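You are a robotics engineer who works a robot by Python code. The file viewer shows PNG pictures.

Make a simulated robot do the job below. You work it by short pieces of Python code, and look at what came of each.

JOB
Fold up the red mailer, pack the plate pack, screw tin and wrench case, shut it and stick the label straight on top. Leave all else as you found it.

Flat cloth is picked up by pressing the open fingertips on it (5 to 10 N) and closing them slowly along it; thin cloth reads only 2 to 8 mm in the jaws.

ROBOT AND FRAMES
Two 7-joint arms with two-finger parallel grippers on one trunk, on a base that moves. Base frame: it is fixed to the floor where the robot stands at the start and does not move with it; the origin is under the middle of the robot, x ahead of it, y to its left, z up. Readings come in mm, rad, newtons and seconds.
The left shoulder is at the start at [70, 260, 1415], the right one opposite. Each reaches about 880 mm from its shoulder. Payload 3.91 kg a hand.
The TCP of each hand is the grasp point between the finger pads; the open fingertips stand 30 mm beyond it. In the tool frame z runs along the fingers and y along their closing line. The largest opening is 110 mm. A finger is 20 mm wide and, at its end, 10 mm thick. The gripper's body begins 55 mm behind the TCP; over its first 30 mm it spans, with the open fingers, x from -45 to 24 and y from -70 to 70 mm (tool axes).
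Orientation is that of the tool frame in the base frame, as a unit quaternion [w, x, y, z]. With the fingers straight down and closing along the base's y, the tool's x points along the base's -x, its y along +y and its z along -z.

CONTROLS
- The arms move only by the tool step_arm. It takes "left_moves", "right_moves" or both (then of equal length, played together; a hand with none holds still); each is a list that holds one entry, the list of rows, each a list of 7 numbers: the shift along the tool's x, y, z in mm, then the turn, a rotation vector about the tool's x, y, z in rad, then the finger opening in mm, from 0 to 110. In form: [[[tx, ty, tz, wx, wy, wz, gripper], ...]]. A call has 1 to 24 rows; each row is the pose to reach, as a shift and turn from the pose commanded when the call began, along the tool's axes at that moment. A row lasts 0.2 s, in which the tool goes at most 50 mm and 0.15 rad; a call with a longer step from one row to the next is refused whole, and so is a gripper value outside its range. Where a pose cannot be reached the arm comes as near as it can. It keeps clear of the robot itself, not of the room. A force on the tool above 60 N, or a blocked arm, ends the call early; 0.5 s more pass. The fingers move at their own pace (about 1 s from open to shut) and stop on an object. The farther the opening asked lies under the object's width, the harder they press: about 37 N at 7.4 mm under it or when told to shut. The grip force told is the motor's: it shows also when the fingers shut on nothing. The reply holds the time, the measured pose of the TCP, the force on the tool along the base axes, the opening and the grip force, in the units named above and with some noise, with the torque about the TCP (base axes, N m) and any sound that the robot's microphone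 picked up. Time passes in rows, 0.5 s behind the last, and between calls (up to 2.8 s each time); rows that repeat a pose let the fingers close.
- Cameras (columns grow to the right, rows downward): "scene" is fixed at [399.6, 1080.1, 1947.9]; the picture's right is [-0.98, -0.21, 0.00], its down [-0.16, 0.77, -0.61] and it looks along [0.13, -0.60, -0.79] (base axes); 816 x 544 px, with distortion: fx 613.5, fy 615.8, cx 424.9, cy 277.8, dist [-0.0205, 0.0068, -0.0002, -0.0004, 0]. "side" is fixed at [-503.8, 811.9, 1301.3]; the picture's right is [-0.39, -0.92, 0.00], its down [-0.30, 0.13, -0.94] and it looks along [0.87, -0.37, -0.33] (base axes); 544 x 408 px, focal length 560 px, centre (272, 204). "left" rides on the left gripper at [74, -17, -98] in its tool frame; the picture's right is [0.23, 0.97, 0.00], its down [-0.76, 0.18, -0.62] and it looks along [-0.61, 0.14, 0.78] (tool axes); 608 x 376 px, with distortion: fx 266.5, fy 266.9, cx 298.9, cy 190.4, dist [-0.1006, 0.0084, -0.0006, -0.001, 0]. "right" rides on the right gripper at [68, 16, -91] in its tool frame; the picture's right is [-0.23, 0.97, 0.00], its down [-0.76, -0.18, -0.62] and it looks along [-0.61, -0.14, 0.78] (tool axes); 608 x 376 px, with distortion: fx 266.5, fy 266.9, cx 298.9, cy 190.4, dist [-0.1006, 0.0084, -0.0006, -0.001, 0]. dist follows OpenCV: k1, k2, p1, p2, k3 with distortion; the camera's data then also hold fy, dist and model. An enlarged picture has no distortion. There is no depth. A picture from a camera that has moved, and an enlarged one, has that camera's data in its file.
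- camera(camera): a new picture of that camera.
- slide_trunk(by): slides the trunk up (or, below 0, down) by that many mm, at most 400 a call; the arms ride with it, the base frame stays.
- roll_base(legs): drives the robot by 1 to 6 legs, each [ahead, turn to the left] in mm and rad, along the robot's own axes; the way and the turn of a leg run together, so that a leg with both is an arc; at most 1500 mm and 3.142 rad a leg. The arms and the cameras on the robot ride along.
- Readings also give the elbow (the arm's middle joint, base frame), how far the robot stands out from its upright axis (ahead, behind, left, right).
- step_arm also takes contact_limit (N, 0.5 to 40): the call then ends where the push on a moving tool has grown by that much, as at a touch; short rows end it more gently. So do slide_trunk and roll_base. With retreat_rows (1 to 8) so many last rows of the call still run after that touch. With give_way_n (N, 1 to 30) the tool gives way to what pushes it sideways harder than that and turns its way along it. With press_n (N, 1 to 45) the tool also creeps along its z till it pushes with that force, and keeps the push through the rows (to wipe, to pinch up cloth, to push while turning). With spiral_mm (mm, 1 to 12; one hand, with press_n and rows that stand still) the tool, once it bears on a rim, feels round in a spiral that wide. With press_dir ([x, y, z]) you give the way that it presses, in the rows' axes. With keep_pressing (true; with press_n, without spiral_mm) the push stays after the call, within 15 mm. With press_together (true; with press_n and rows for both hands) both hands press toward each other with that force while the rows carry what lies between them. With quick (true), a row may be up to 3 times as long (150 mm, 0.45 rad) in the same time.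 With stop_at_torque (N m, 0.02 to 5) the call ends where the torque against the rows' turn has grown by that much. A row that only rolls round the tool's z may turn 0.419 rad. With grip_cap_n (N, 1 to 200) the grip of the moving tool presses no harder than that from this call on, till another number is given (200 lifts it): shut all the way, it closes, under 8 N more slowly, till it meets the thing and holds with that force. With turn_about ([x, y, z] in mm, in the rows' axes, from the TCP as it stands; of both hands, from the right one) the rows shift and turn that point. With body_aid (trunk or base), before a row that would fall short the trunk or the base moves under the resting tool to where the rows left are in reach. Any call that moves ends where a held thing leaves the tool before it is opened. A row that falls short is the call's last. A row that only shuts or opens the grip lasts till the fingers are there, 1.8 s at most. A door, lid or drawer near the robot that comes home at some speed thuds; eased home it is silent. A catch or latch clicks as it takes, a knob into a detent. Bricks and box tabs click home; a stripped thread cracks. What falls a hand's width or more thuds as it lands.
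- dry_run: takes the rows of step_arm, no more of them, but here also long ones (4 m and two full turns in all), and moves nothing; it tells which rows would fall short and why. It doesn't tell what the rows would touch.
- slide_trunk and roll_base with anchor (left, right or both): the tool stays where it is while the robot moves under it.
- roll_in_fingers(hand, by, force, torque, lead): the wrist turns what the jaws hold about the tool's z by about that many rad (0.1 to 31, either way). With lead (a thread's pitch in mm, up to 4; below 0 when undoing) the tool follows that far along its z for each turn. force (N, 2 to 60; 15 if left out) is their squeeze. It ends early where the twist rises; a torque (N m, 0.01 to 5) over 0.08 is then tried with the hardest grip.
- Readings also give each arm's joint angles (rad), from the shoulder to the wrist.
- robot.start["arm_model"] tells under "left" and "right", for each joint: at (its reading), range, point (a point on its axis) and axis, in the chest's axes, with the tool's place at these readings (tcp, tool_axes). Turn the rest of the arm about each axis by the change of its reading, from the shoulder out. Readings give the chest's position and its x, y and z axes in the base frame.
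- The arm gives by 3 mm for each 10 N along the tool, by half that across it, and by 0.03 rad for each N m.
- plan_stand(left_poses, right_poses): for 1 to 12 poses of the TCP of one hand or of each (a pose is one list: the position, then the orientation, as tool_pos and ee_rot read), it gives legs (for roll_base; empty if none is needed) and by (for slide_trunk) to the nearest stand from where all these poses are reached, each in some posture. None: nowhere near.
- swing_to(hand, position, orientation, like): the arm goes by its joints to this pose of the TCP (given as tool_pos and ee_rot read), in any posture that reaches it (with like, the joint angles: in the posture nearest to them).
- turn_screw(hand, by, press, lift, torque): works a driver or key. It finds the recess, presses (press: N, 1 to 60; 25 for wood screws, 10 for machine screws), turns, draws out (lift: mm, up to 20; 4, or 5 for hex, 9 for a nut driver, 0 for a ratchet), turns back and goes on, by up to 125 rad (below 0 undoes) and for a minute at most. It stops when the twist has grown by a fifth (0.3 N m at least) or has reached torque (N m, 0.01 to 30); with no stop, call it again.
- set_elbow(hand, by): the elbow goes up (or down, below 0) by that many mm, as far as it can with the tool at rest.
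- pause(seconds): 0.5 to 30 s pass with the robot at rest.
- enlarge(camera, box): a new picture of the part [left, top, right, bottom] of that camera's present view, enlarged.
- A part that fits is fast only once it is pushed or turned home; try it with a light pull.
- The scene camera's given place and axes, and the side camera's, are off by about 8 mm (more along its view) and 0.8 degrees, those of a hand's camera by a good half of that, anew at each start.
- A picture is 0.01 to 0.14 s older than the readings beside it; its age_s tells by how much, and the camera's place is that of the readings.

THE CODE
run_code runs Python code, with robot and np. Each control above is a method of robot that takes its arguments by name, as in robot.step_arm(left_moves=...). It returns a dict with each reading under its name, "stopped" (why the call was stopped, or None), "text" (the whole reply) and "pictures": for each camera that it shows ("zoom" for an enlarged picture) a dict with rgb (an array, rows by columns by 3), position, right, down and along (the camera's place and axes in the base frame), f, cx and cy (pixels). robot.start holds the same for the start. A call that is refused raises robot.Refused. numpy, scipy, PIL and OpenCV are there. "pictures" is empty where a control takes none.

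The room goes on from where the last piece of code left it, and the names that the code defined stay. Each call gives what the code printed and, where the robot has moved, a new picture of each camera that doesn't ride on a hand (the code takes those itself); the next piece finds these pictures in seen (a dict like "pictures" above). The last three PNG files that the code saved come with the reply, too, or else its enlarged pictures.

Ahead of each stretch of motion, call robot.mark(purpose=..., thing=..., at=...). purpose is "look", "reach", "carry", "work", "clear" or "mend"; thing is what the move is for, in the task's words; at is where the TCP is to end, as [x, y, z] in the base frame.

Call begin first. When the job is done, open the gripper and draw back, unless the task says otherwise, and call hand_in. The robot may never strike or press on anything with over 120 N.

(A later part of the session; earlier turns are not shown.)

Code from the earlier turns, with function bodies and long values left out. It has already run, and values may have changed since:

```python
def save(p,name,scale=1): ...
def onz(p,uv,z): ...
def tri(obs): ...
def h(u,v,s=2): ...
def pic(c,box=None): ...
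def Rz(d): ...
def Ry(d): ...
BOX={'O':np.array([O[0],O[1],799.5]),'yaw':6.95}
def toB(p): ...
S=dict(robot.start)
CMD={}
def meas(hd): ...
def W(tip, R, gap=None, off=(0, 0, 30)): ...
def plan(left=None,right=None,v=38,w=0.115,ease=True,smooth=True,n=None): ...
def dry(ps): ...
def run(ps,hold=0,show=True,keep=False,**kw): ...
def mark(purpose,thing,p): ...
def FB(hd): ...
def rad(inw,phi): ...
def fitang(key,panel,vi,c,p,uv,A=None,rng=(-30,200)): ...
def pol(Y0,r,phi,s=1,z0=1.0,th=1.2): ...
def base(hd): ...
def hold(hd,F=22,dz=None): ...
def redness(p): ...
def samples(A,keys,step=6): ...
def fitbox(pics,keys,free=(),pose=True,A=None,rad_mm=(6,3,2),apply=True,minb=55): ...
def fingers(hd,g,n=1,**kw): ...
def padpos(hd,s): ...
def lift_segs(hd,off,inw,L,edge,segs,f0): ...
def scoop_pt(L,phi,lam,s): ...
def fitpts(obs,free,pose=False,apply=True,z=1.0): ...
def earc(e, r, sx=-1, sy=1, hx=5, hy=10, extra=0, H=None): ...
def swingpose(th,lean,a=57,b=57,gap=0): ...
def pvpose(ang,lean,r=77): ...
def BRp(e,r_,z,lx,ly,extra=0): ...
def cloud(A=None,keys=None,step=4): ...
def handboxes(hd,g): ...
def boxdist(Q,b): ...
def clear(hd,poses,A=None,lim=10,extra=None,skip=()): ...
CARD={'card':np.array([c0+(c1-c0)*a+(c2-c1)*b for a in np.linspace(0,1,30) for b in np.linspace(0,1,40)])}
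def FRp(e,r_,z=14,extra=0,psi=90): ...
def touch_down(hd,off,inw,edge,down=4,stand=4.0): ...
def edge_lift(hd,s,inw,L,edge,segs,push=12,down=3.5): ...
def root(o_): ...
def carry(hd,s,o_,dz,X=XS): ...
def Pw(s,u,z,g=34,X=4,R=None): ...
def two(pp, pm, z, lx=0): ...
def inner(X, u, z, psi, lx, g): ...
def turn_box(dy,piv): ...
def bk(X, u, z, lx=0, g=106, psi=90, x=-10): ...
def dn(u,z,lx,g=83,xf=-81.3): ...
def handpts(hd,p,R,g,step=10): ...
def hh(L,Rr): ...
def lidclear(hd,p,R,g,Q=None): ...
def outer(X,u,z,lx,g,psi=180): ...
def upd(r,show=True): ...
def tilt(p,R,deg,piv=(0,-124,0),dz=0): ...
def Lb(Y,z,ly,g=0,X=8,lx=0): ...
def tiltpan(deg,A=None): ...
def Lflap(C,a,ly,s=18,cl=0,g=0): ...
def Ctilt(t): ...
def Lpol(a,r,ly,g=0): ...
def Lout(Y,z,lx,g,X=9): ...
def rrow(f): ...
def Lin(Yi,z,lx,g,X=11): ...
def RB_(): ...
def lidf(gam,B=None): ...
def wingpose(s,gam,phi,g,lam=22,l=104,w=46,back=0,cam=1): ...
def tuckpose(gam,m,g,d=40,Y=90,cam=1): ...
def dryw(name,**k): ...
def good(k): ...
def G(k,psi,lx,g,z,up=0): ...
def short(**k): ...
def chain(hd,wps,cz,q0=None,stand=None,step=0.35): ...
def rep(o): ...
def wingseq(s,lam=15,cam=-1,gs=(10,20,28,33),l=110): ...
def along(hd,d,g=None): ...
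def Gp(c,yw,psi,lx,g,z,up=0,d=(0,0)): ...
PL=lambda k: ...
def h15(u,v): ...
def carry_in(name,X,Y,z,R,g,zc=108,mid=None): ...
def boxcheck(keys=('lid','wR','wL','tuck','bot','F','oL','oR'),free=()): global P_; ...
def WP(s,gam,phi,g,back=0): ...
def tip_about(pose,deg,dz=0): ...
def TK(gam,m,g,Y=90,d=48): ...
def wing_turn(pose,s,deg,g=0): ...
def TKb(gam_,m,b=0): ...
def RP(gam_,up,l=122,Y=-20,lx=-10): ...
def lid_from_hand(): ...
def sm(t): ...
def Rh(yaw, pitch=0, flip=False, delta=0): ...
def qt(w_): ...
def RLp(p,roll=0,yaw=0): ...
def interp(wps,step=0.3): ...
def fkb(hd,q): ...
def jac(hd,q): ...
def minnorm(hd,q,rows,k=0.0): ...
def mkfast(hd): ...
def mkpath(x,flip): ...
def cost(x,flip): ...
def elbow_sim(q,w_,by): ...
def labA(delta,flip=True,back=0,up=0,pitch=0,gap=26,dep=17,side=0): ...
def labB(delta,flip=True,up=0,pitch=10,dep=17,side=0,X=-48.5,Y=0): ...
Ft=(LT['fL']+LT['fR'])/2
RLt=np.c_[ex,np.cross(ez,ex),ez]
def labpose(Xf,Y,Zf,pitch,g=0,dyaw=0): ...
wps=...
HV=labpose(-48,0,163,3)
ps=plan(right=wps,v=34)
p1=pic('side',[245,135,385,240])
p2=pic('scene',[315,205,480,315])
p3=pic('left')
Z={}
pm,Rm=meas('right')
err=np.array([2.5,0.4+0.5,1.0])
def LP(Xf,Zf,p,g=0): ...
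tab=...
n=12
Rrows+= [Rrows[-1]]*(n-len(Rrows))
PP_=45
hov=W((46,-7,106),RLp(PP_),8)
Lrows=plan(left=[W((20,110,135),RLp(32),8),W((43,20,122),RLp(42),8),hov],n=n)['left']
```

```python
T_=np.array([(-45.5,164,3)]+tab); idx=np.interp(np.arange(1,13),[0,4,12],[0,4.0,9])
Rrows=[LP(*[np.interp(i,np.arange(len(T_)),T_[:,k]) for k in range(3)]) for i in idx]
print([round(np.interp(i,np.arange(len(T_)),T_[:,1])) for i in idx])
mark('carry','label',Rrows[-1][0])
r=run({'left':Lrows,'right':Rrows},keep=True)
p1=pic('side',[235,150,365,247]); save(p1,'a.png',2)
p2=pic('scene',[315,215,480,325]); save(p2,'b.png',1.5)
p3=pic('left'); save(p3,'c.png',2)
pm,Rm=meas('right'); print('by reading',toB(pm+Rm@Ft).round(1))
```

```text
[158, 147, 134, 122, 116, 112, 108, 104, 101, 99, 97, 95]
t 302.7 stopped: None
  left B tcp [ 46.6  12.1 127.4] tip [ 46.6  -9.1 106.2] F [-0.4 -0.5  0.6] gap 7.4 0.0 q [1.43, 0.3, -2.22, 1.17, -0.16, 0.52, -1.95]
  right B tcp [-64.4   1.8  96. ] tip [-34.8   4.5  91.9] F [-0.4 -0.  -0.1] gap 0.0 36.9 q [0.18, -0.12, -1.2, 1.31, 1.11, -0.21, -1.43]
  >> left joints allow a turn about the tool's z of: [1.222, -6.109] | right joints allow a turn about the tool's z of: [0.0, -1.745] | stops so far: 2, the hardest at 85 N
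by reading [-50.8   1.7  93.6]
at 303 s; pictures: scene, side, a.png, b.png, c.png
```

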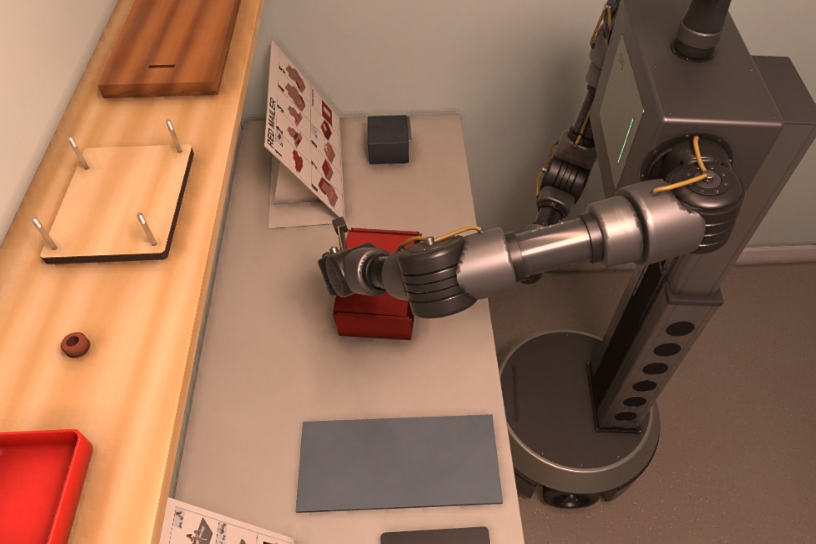

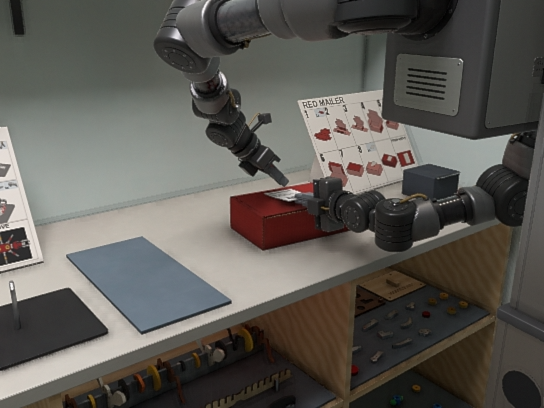

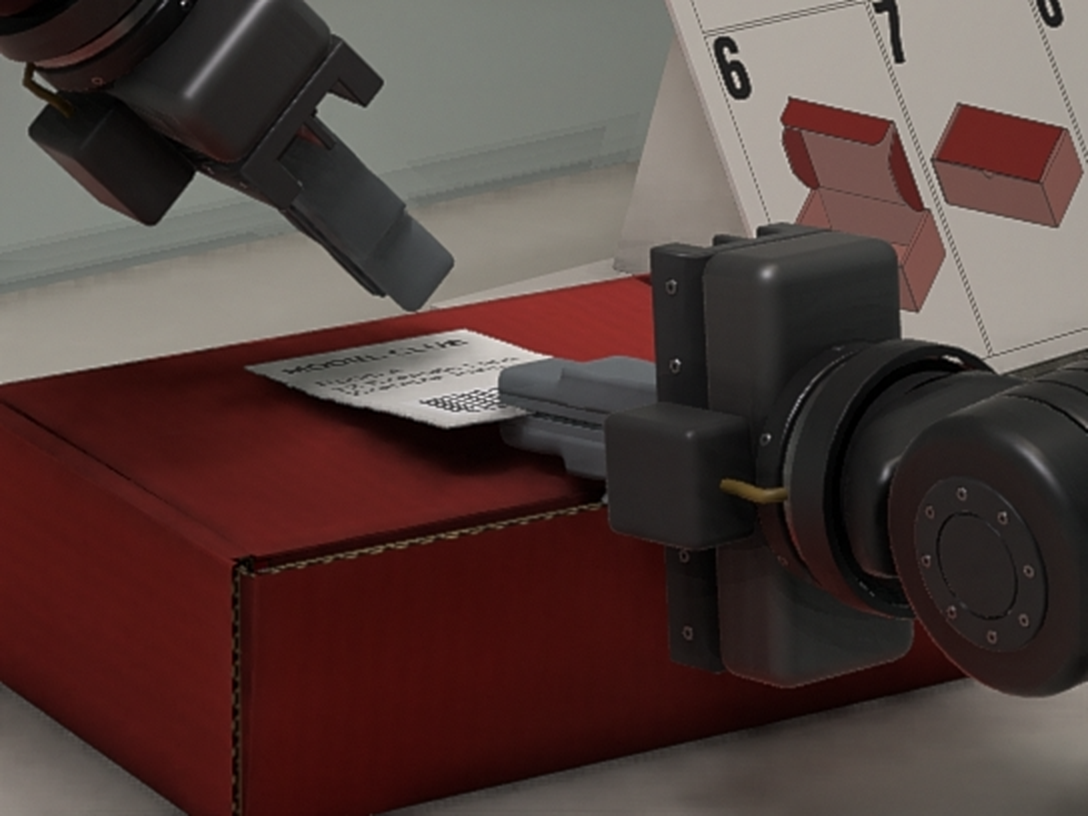

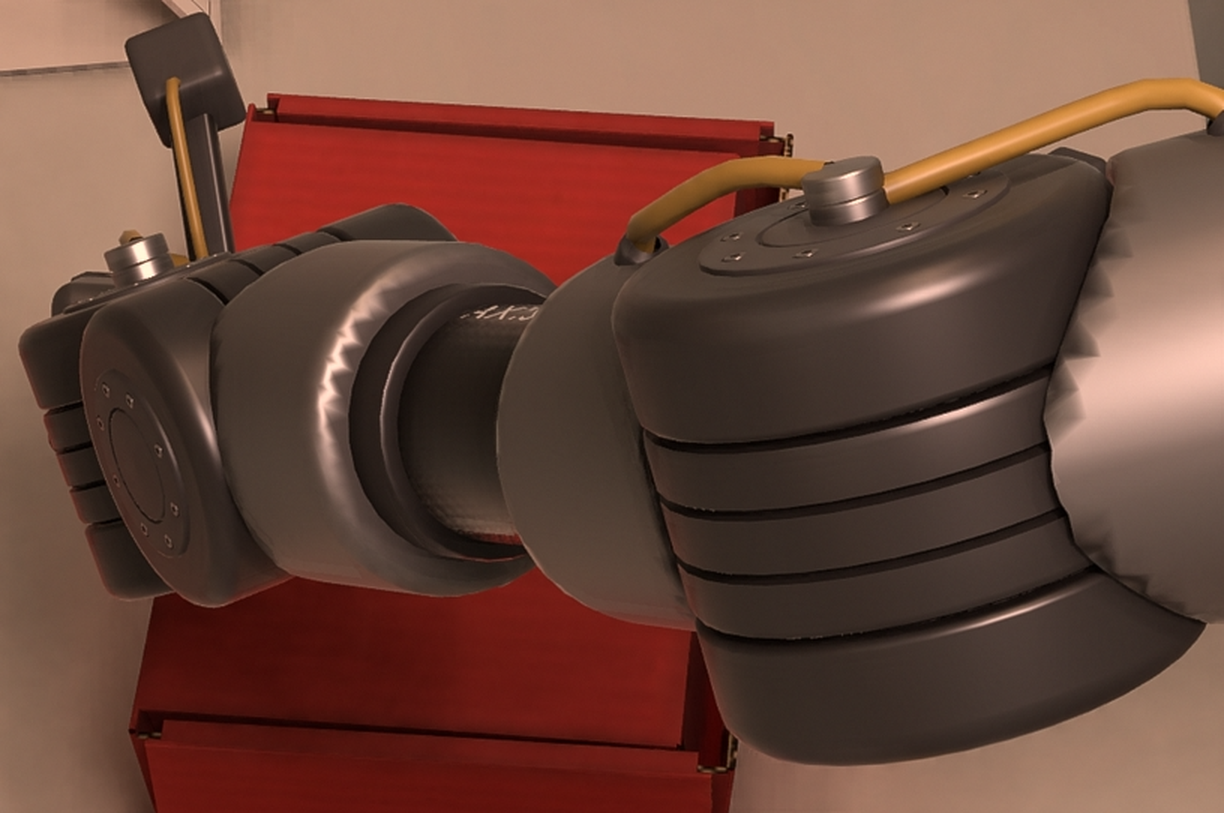

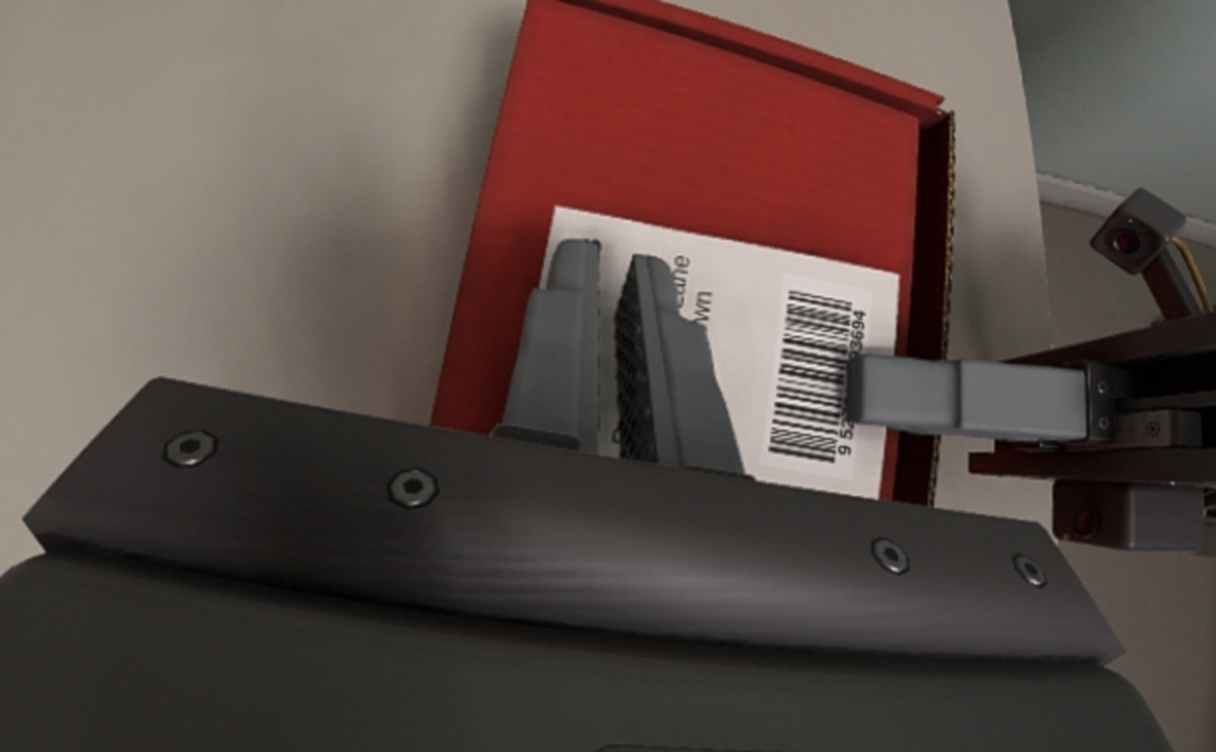

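```python
zl=BOX['O'][2]+80.7
for k,uv in(('bL',(246,367)),('bR',(466,329))): print(k,'side',toB(np.ravel(onz(p1,h(*uv),zl))).round(1))
print('bR left',toB(np.ravel(onz(p3,h(556,207),zl))).round(1),'tri',toB(tri([(p1,h(466,329)),(p3,h(556,207))])[0]).round(1))
print('fL side',toB(np.ravel(onz(p1,h(446,427),BOX['O'][2]+93.6))).round(1),'fR left',toB(np.ravel(onz(p3,h(899,274),BOX['O'][2]+93.6))).round(1))
for uv in((529,2),(432,425),(919,119),(897,490)): print('lid',toB(np.ravel(onz(p3,h(*uv),zl-1))).round(1))
print(S['left_elbow'])
```

```text
bL side [58.7 39.5 80.7]
bR side [ 58.4 -36.1  80.7]
bR left [ 63.3 -37.   80.7] tri [ 63.  -38.5  78.8]
fL side [-48.5  38.5  93.6] fR left [-49.8 -37.   93.6]
lid [  86.  -109.5   79.7]
lid [86.7 36.  79.7]
lid [ -66.6 -109.8   79.7]
lid [-67.5  32.2  79.7]
[477.2, 547.6, 1263.1]
at 303 s; pictures: none, as the robot has not moved
```

```python
pL,RLc=base('left')
rows=[(pL+RB_()@np.array([-2*min(1,d/12),1.5*min(1,d/12),-d]),RLc,8) for d in(5,10,15,18,20,22,24,26,28)]
mark('work','label',pL+[0,0,-22])
r=run({'left':rows},contact_limit=7)
p1=pic('side',[235,150,365,247]); save(p1,'a.png',2)
p3=pic('left'); save(p3,'c.png',2)
p4=pic('right'); save(p4,'b.png',2)
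```

```text
t 304.7 stopped: stopped in row 8 (left hand): the force on the tool changed by as much as was asked; the commanded pose now lies on the row's line, as far along as the tool got
  left B tcp [ 42.4  14.9 108.7] tip [42.5 -6.4 87.6] F [-0.6  0.5  0.9] gap 7.4 0.1 q [1.38, 0.3, -2.17, 1.13, -0.19, 0.52, -2.01]
  right B tcp [-64.3   1.6  96. ] tip [-34.7   4.2  91.9] F [ 0.1 -0.2 -0.1] gap 0.0 36.7 q [0.18, -0.12, -1.2, 1.31, 1.11, -0.21, -1.43]
  >> left joints allow a turn about the tool's z of: [1.222, -6.283] | stops so far: 2, the hardest at 85 N | stopped in row 8 (left hand): the force on the tool changed by as much as was asked; the commanded pose now lies on the row's line, as far along as the tool got
at 305 s; pictures: scene, side, a.png, c.png, b.png
```

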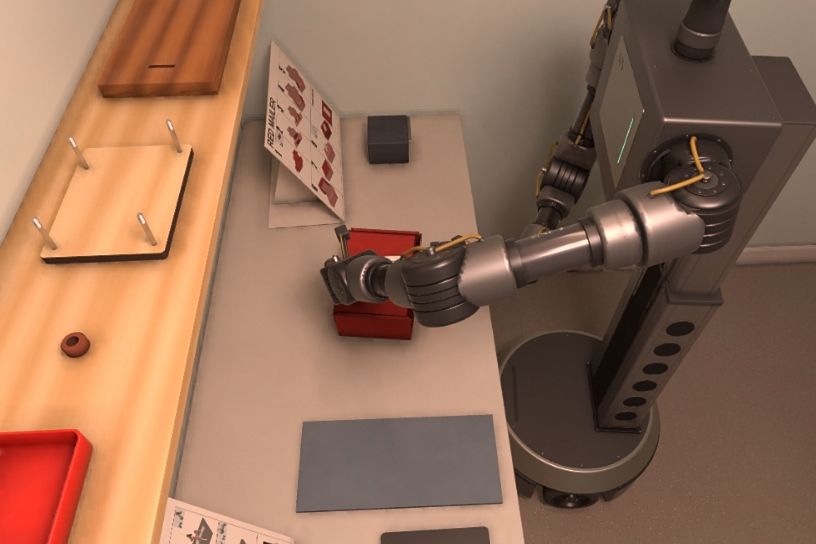

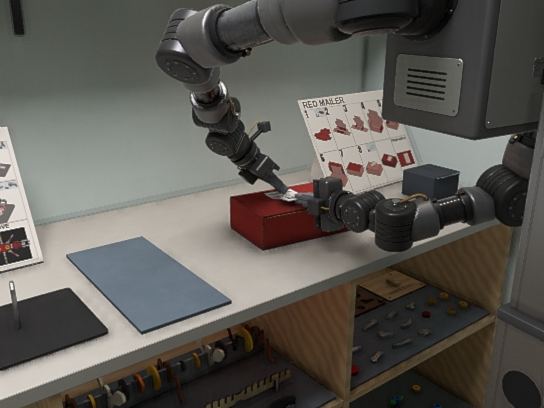

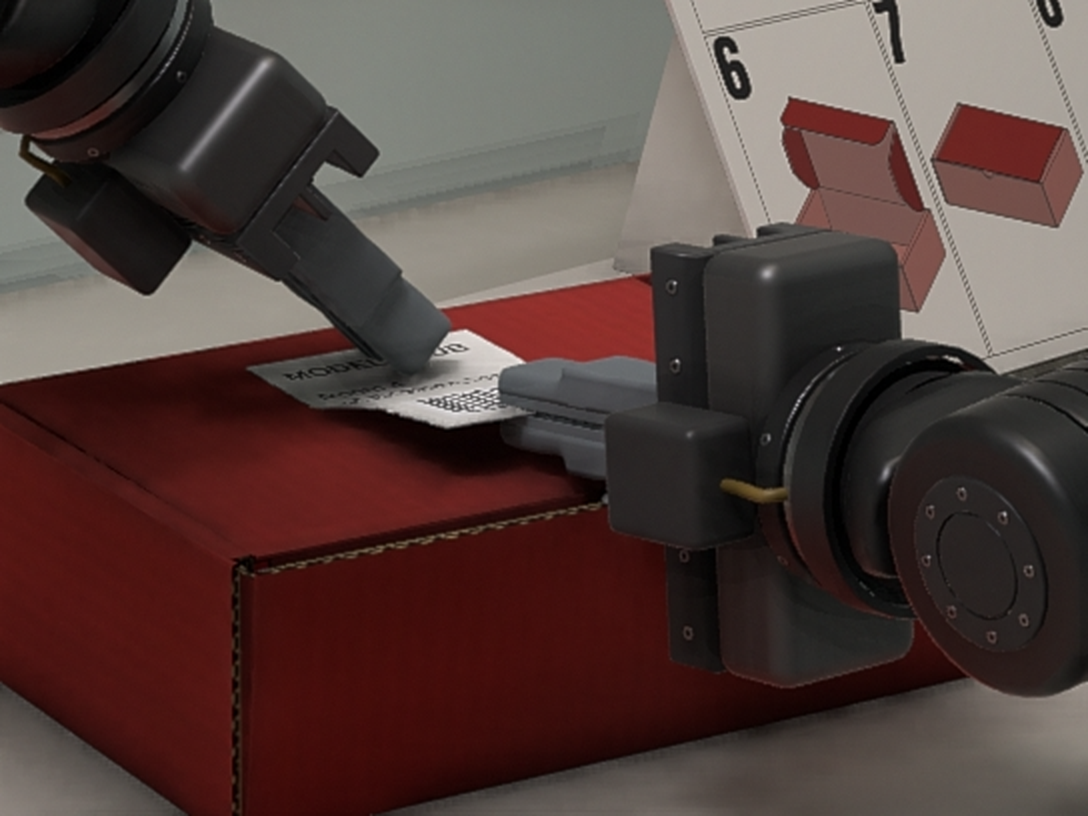

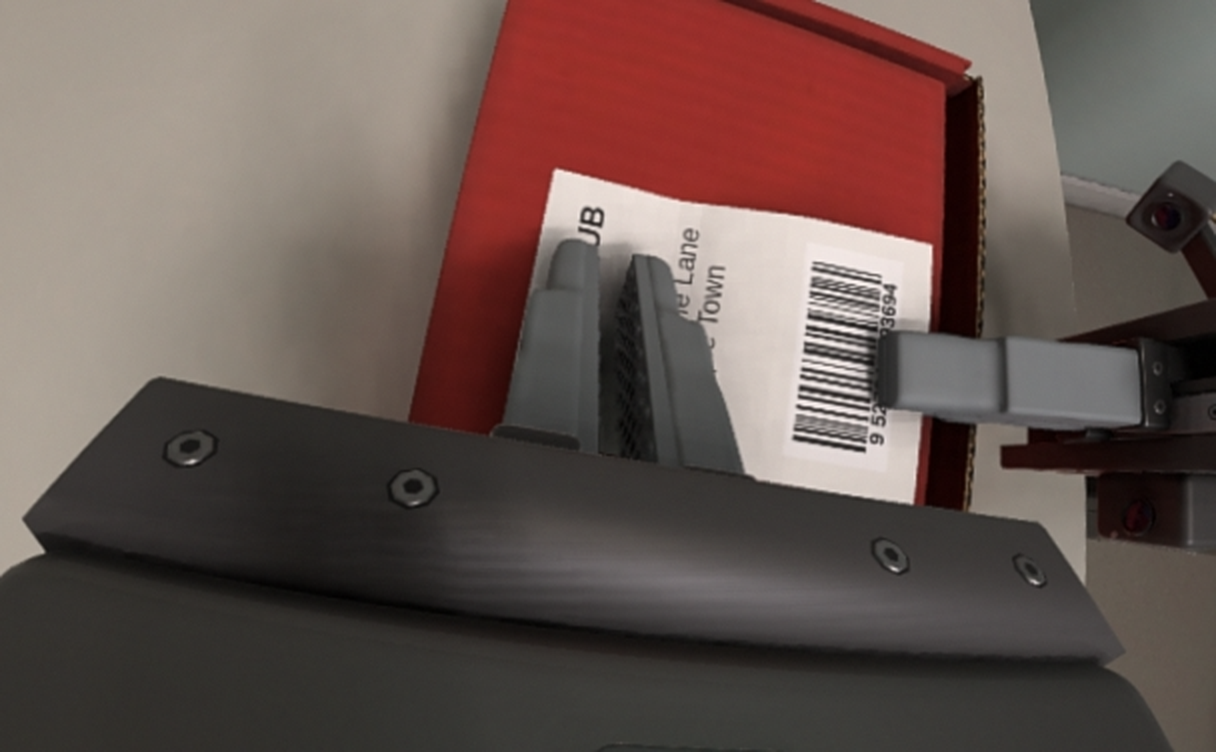

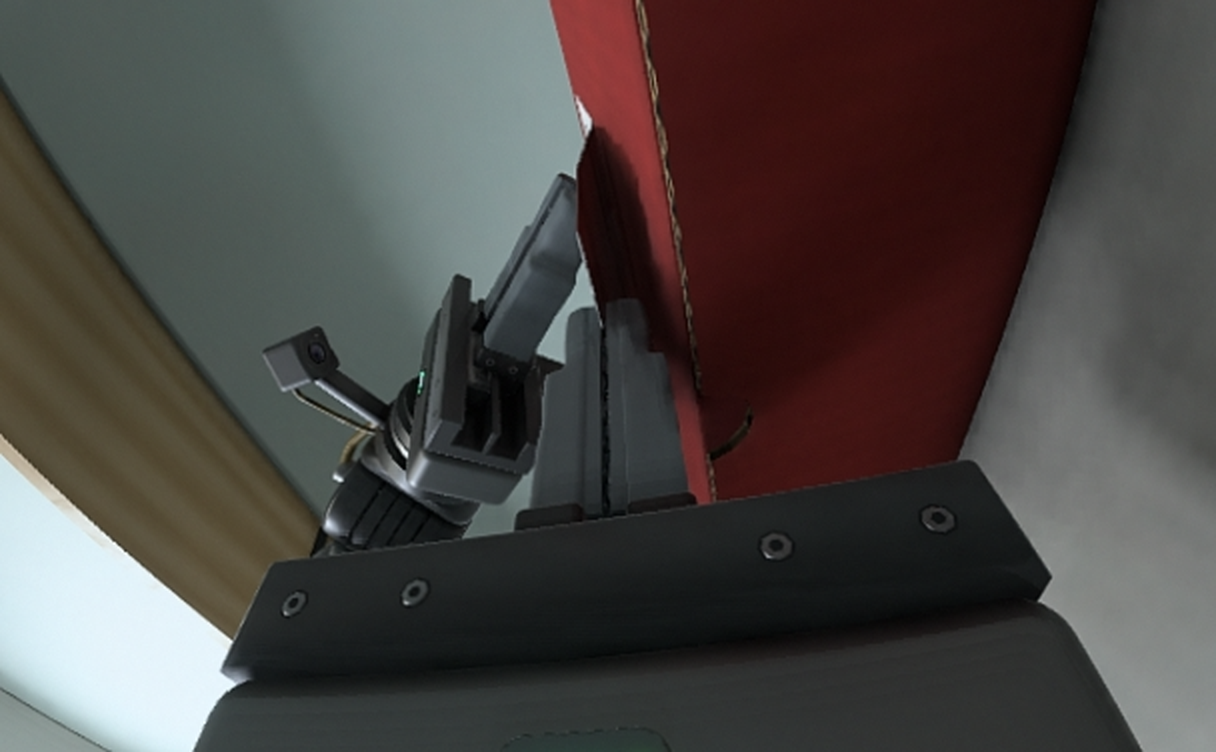

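```python
pm,Rm=meas('left'); dn=[float(x) for x in Rm.T@np.array([0,0,-1.])]
mark('work','label',pm)
r=robot.step_arm(left_moves=[[[0,0,0,0,0,0,8]]*3],press_n=8,press_dir=dn,keep_pressing=True); upd(r); CMD.pop('left',None)
pC,RC=base('right'); ez_=np.array([0,0,1.]); bx=RB_()[:,0]
rows=[(pC+3.0*ez_+0.5*bx,RC,8),(pC+3.5*ez_,RC,8),(pC+3.5*ez_-3*bx,RC,8),(pC+3.5*ez_-12*bx,RC,8),(pC+4*ez_-24*bx,RC,8),(pC+6*ez_-38*bx,RC,8)]
print(short(right=rows))
mark('clear','label',rows[-1][0])
r=run({'right':rows},keep=True)
p1=pic('side',[235,150,365,247]); save(p1,'a.png',2)
p3=pic('left'); save(p3,'c.png',2)
p4=pic('right'); save(p4,'b.png',2)
```

```text
t 305.4 stopped: None
  left B tcp [ 44.3  14.2 109.2] tip [44.4 -7.2 88.2] F [-0.5 -0.1  7.5] gap 7.4 0.1 q [1.37, 0.3, -2.17, 1.13, -0.18, 0.53, -2.01]
  right B tcp [-64.3   1.6  96.2] tip [-34.7   4.2  92.1] F [ 1.3 -0.1 -0.3] gap 0.0 37.0 q [0.18, -0.12, -1.2, 1.31, 1.11, -0.21, -1.43]
  >> left joints allow a turn about the tool's z of: [1.222, -6.109] | stops so far: 2, the hardest at 85 N
ok
t 307.8 stopped: None
  left B tcp [ 44.6  14.2 109.1] tip [44.6 -7.3 88.1] F [-0.7 -0.4  7.6] gap 7.4 0.0 q [1.37, 0.3, -2.17, 1.12, -0.18, 0.53, -2.01]
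  right B tcp [-102.2   -0.6  105.2] tip [-72.6   2.  101.1] F [-0.3  0.4  0.7] gap 8.5 0.2 q [0.11, -0.11, -1.25, 1.42, 1.17, -0.19, -1.51]
  >> right joints allow a turn about the tool's z of: [0.524, -1.571] | stops so far: 2, the hardest at 85 N
at 308 s; pictures: scene, side, a.png, c.png, b.png
```

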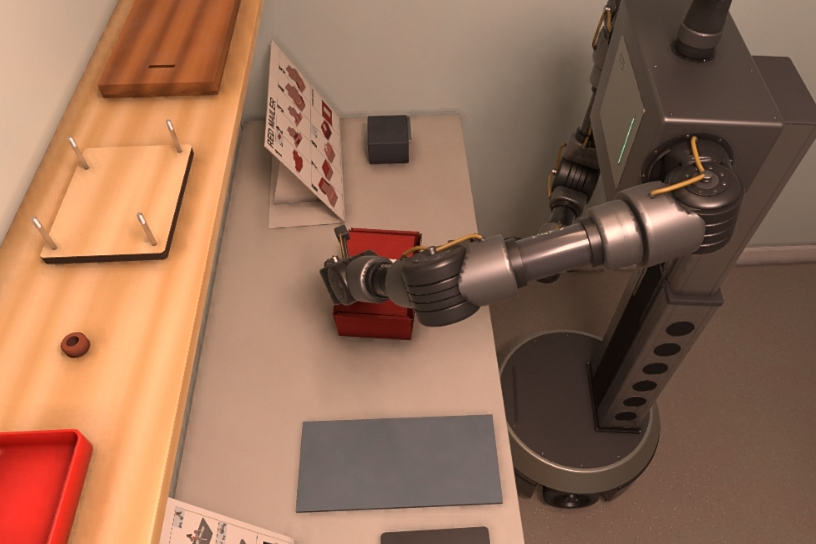

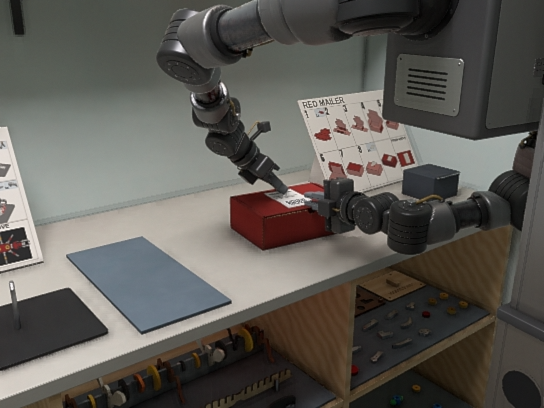

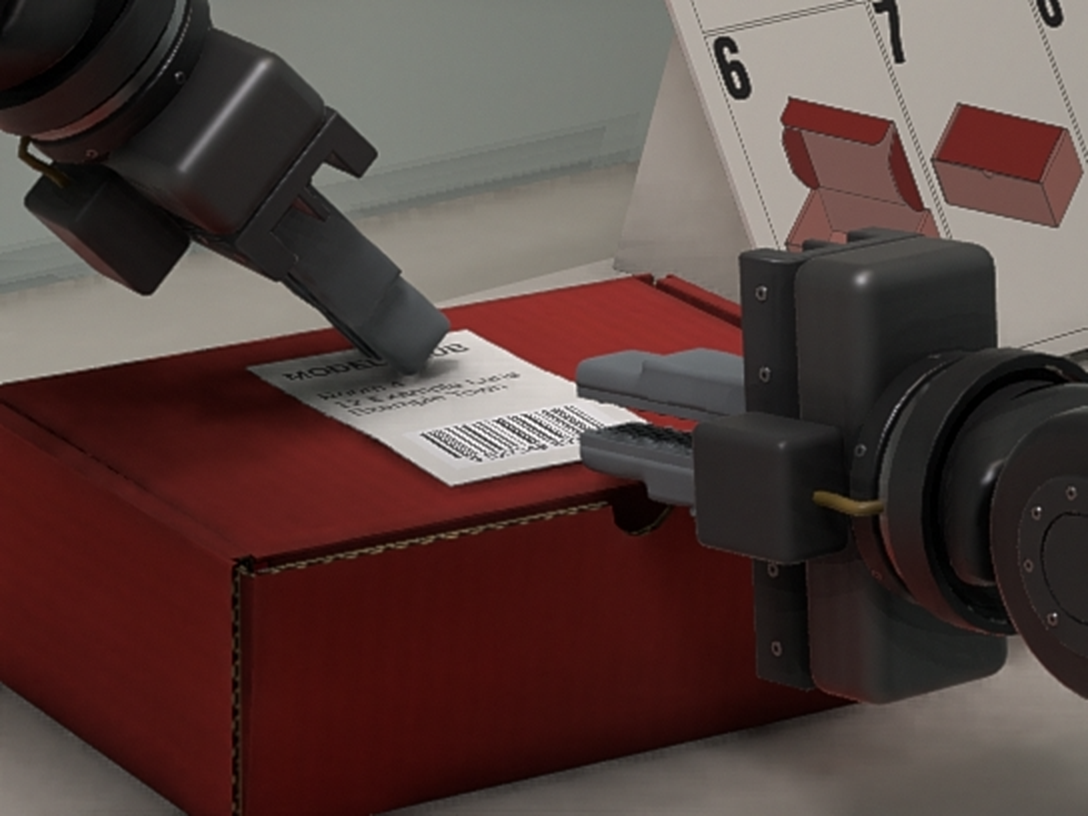

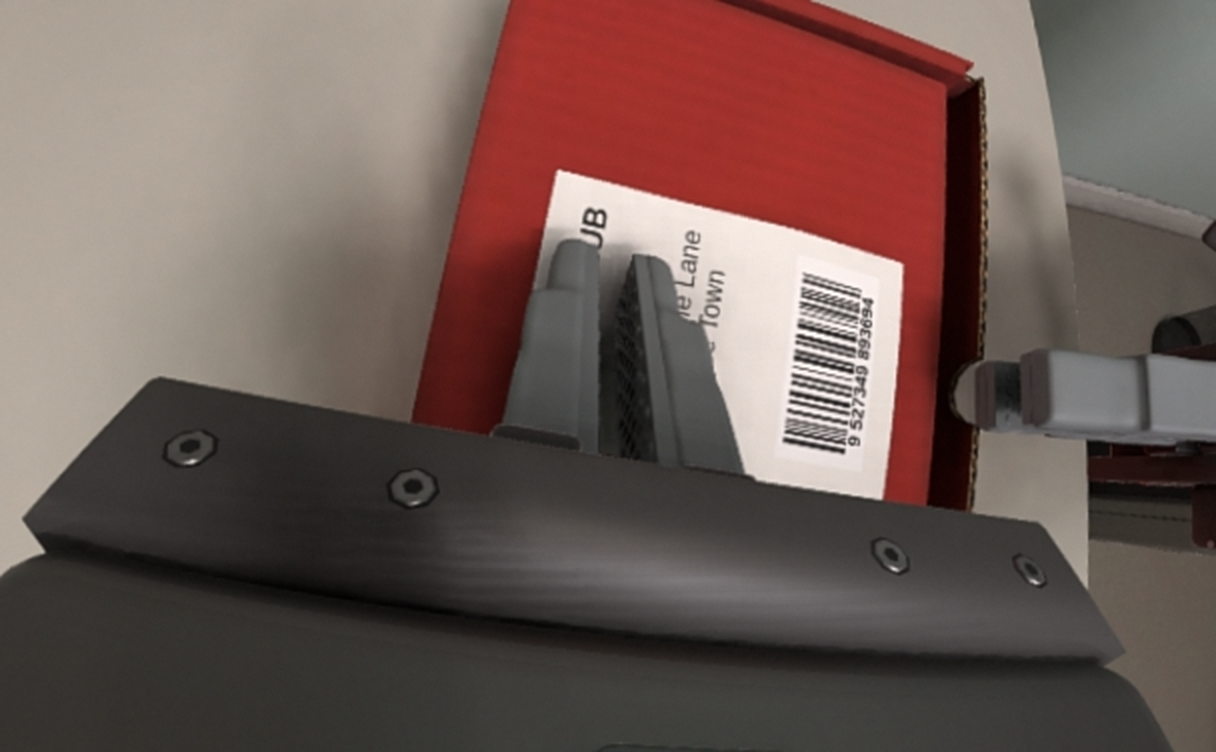

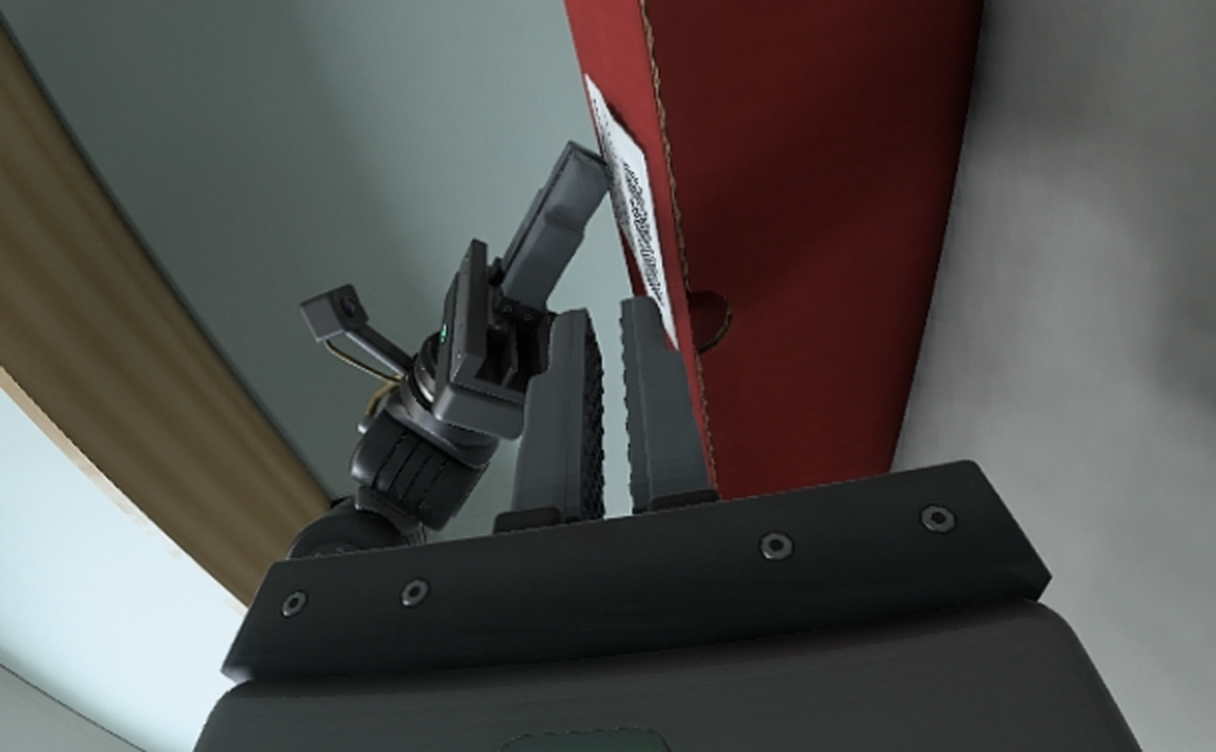

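```python
pm,Rm=meas('left'); pL,RLc=base('left'); print((RB_().T@(pL-pm)).round(1))
RLc=RLp(45)
pC,RC=base('right')
rest=(np.array([500,20,985.]),Rz(8)@RC,60)
Rw=[(pC-22*bx+[0,0,12]-15*RB_()[:,1],RC,60),rest]
n=9
Rrows=plan(right=Rw,n=n)['right']
Lrows=plan(left=[W((42,-7,99),RLc,8),W((24,-7,104),RLc,8),W((7,-7,99),RLc,8),W((6,-7,91),RLc,8)],n=len(Rrows))['left']
print(len(Rrows),[round(hh(a,b)[0]) for a,b in zip(Lrows,Rrows)]); clear('right',Rrows,lim=15); dry({'left':Lrows,'right':Rrows})
print([np.round(toB(w_[0]+30*w_[1][:,2])).tolist() for w_ in Lrows])
```

```text
[ 0.1 -0.5 -1.7]
9 [84, 99, 116, 135, 159, 182, 205, 231, 252]
right near: fing-F 10@0
dry(9 rows): every row is in reach
[[44.0, -7.0, 92.0], [43.0, -7.0, 97.0], [40.0, -7.0, 101.0], [32.0, -7.0, 103.0], [23.0, -7.0, 104.0], [14.0, -7.0, 103.0], [8.0, -7.0, 100.0], [6.0, -7.0, 96.0], [6.0, -7.0, 91.0]]
at 308 s; pictures: scene, side
```

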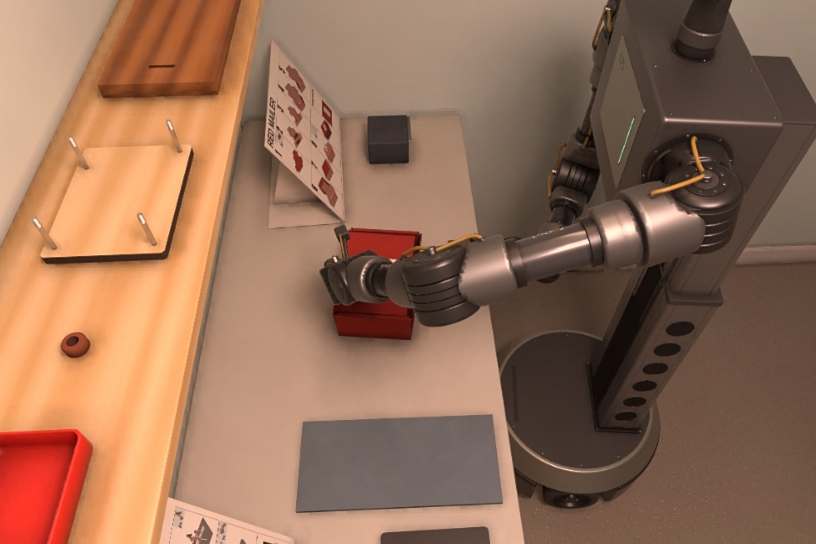

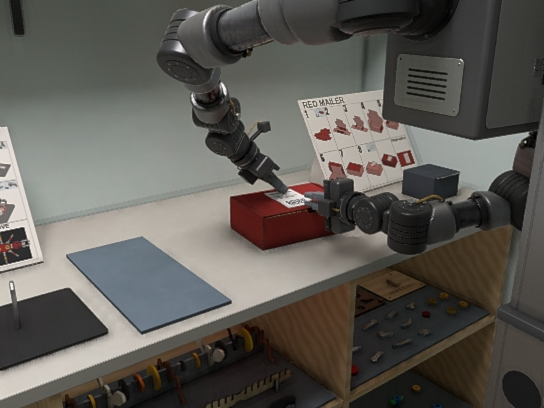

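```python
rest=(np.array([530,10,985.]),Rz(4)@RC,60)
Rrows=plan(right=[Rw[0],rest],n=9)['right']; Rrows=[(p_,R_,8 if i<3 else 60) for i,(p_,R_,g_) in enumerate(Rrows)]
assert len(Rrows)==len(Lrows)
clear('right',Rrows,lim=20)
mark('work','label',Lrows[-1][0])
r=run({'left':Lrows,'right':Rrows},keep=True)
pm,Rm=meas('left'); dn=[float(x) for x in Rm.T@np.array([0,0,-1.])]
r=robot.step_arm(left_moves=[[[0,0,0,0,0,0,8]]*5],press_n=9,press_dir=dn,keep_pressing=True); upd(r); CMD.pop('left',None)
p1=pic('side',[235,150,365,247]); save(p1,'a.png',2)
p3=pic('left'); save(p3,'c.png',2)
```

```text
right near: fing-F 17@0
t 310.0 stopped: None
  left B tcp [  2.9  15.2 110.9] tip [ 3.1 -5.8 89.5] F [0.3 0.4 0.2] gap 7.4 0.1 q [1.4, 0.37, -2.17, 1.35, -0.2, 0.37, -2.0]
  right B tcp [-149.  -243.2  186.8] tip [-119.6 -238.6  182.6] F [0.2 0.3 0.1] gap 59.9 0.0 q [-0.01, 0.61, -1.21, 2.25, 1.15, -0.35, -1.56]
  >> left joints allow a turn about the tool's z of: [1.222, -5.934] | right joints allow a turn about the tool's z of: [4.538, -1.396] | stops so far: 2, the hardest at 85 N
t 311.4 stopped: None
  left B tcp [  3.9  15.7 107.4] tip [ 4.1 -5.5 86.2] F [-1.1  0.4  9.5] gap 7.3 0.1 q [1.39, 0.37, -2.17, 1.33, -0.19, 0.38, -2.01]
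  right B tcp [-149.4 -241.6  186.8] tip [-120.  -237.1  182.7] F [-0.1  0.   0.9] gap 59.9 0.0 q [-0.01, 0.61, -1.21, 2.25, 1.15, -0.35, -1.56]
  >> left joints allow a turn about the tool's z of: [1.222, -5.934] | stops so far: 2, the hardest at 85 N
at 311 s; pictures: scene, side, a.png, c.png
```

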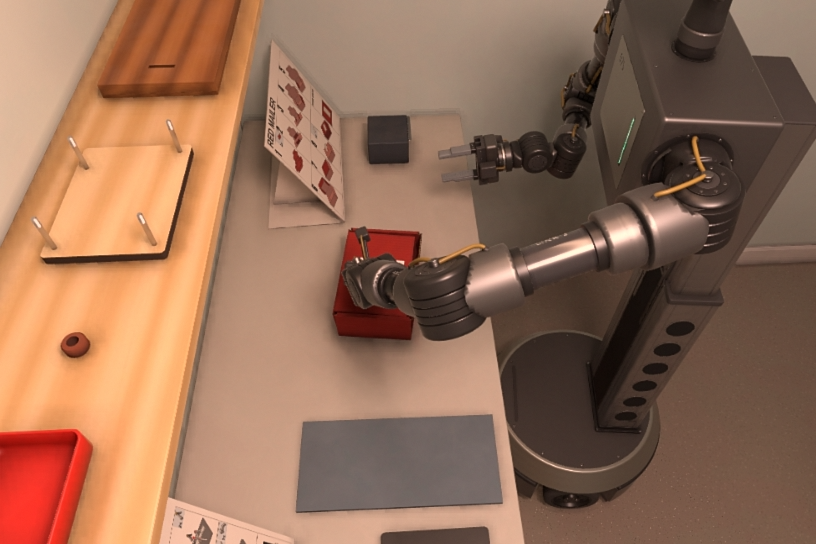

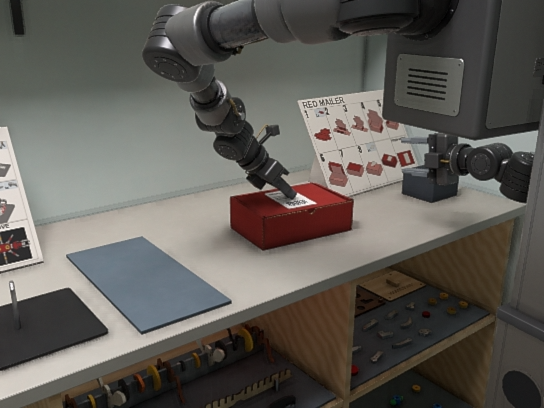

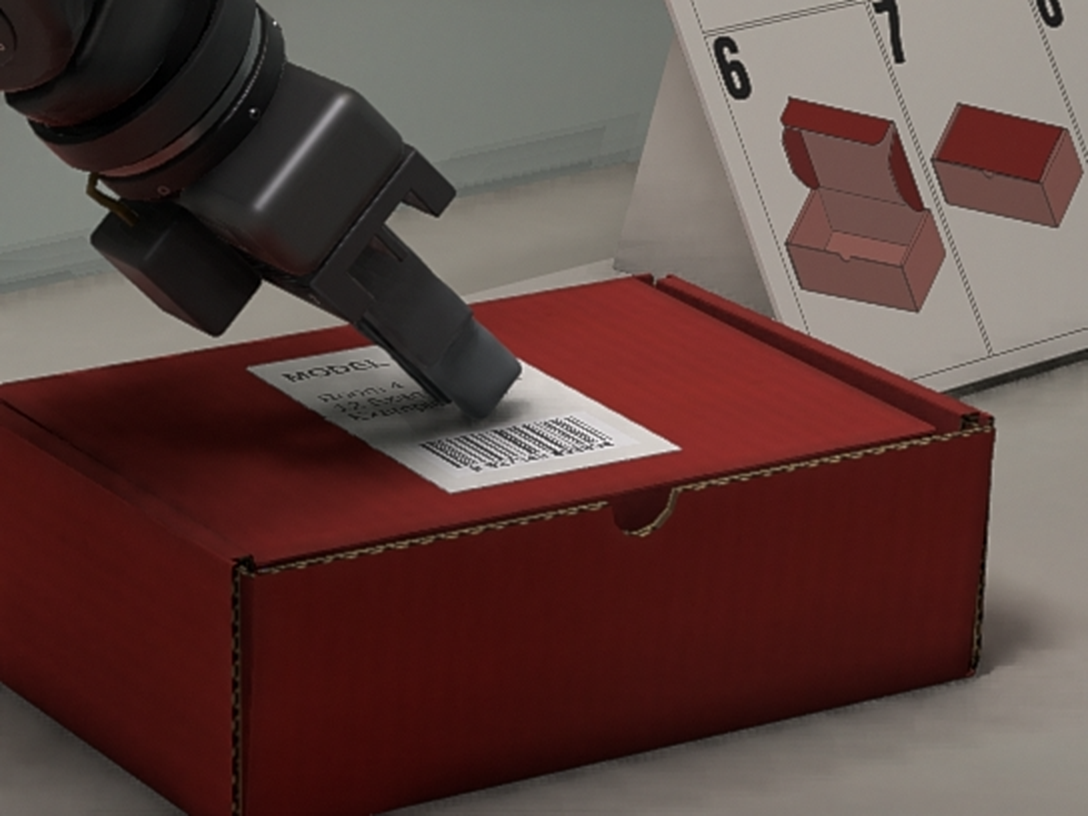

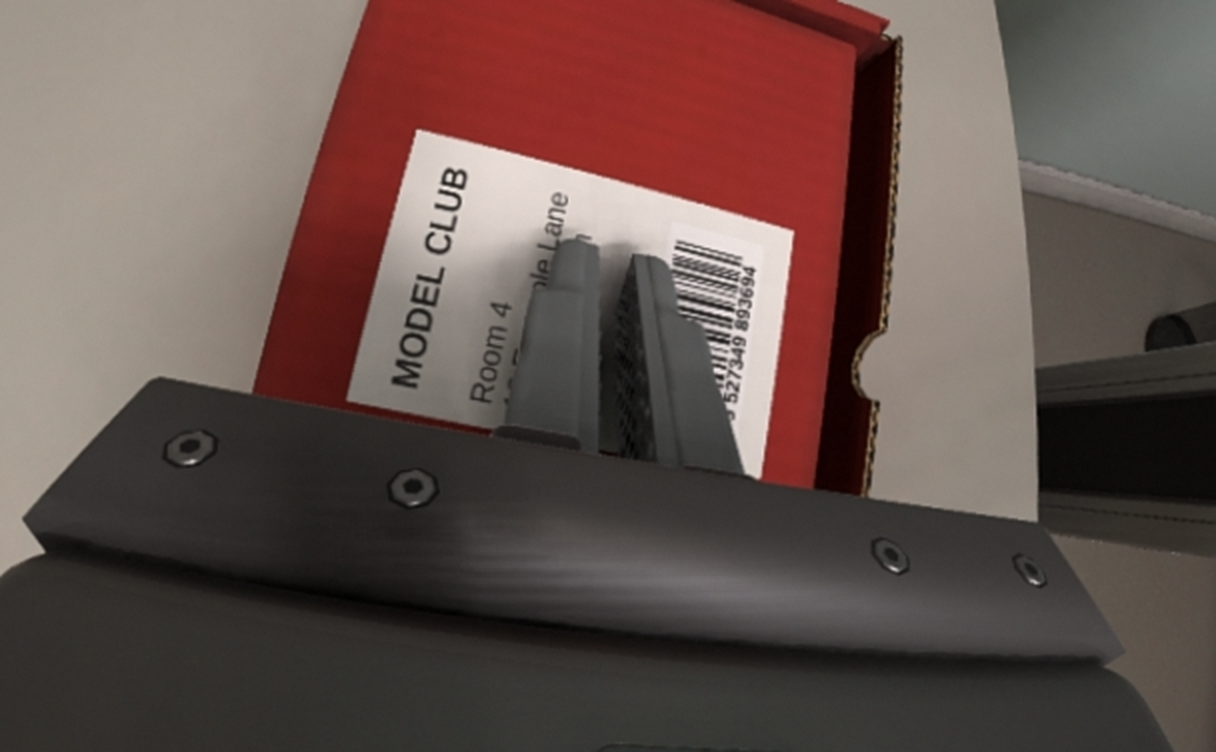

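```python
Lrows=[W(p_,RLc,8) for p_ in((4,-6.5,92),(1,-6.5,99),(-10,-6.5,102),(-22,-6.5,101),(-29,-6.5,96),(-30.5,-6.5,89))]
mark('work','label',Lrows[-1][0])
r=run({'left':Lrows},keep=True)
pm,Rm=meas('left'); dn=[float(x) for x in Rm.T@np.array([0,0,-1.])]
r=robot.step_arm(left_moves=[[[0,0,0,0,0,0,8]]*5],press_n=9,press_dir=dn,keep_pressing=True); upd(r); CMD.pop('left',None)
p1=pic('side',[235,150,365,247]); save(p1,'a.png',2)
p3=pic('left'); save(p3,'c.png',2)
```

```text
t 313.7 stopped: None
  left B tcp [-31.5  15.4 108.7] tip [-31.7  -5.7  87.3] F [ 0.3  0.8 -0.1] gap 7.6 0.1 q [1.4, 0.42, -2.18, 1.48, -0.2, 0.28, -2.02]
  right B tcp [-148.9 -240.7  186.3] tip [-119.6 -236.2  182.2] F [ 0.   0.2 -0.2] gap 59.9 0.1 q [-0.01, 0.61, -1.21, 2.25, 1.15, -0.35, -1.57]
  >> left joints allow a turn about the tool's z of: [1.222, -5.76] | stops so far: 2, the hardest at 85 N
t 314.9 stopped: None
  left B tcp [-32.3  15.6 105.7] tip [-32.4  -5.6  84.4] F [-0.3  0.6  8.7] gap 7.5 0.2 q [1.39, 0.42, -2.18, 1.47, -0.19, 0.28, -2.02]
  right B tcp [-148.9 -241.2  186.1] tip [-119.5 -236.7  182. ] F [ 0.6 -0.9  0.9] gap 59.9 0.1 q [-0.01, 0.61, -1.21, 2.25, 1.15, -0.35, -1.56]
  >> left joints allow a turn about the tool's z of: [1.222, -5.76] | stops so far: 2, the hardest at 85 N
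at 315 s; pictures: scene, side, a.png, c.png
```

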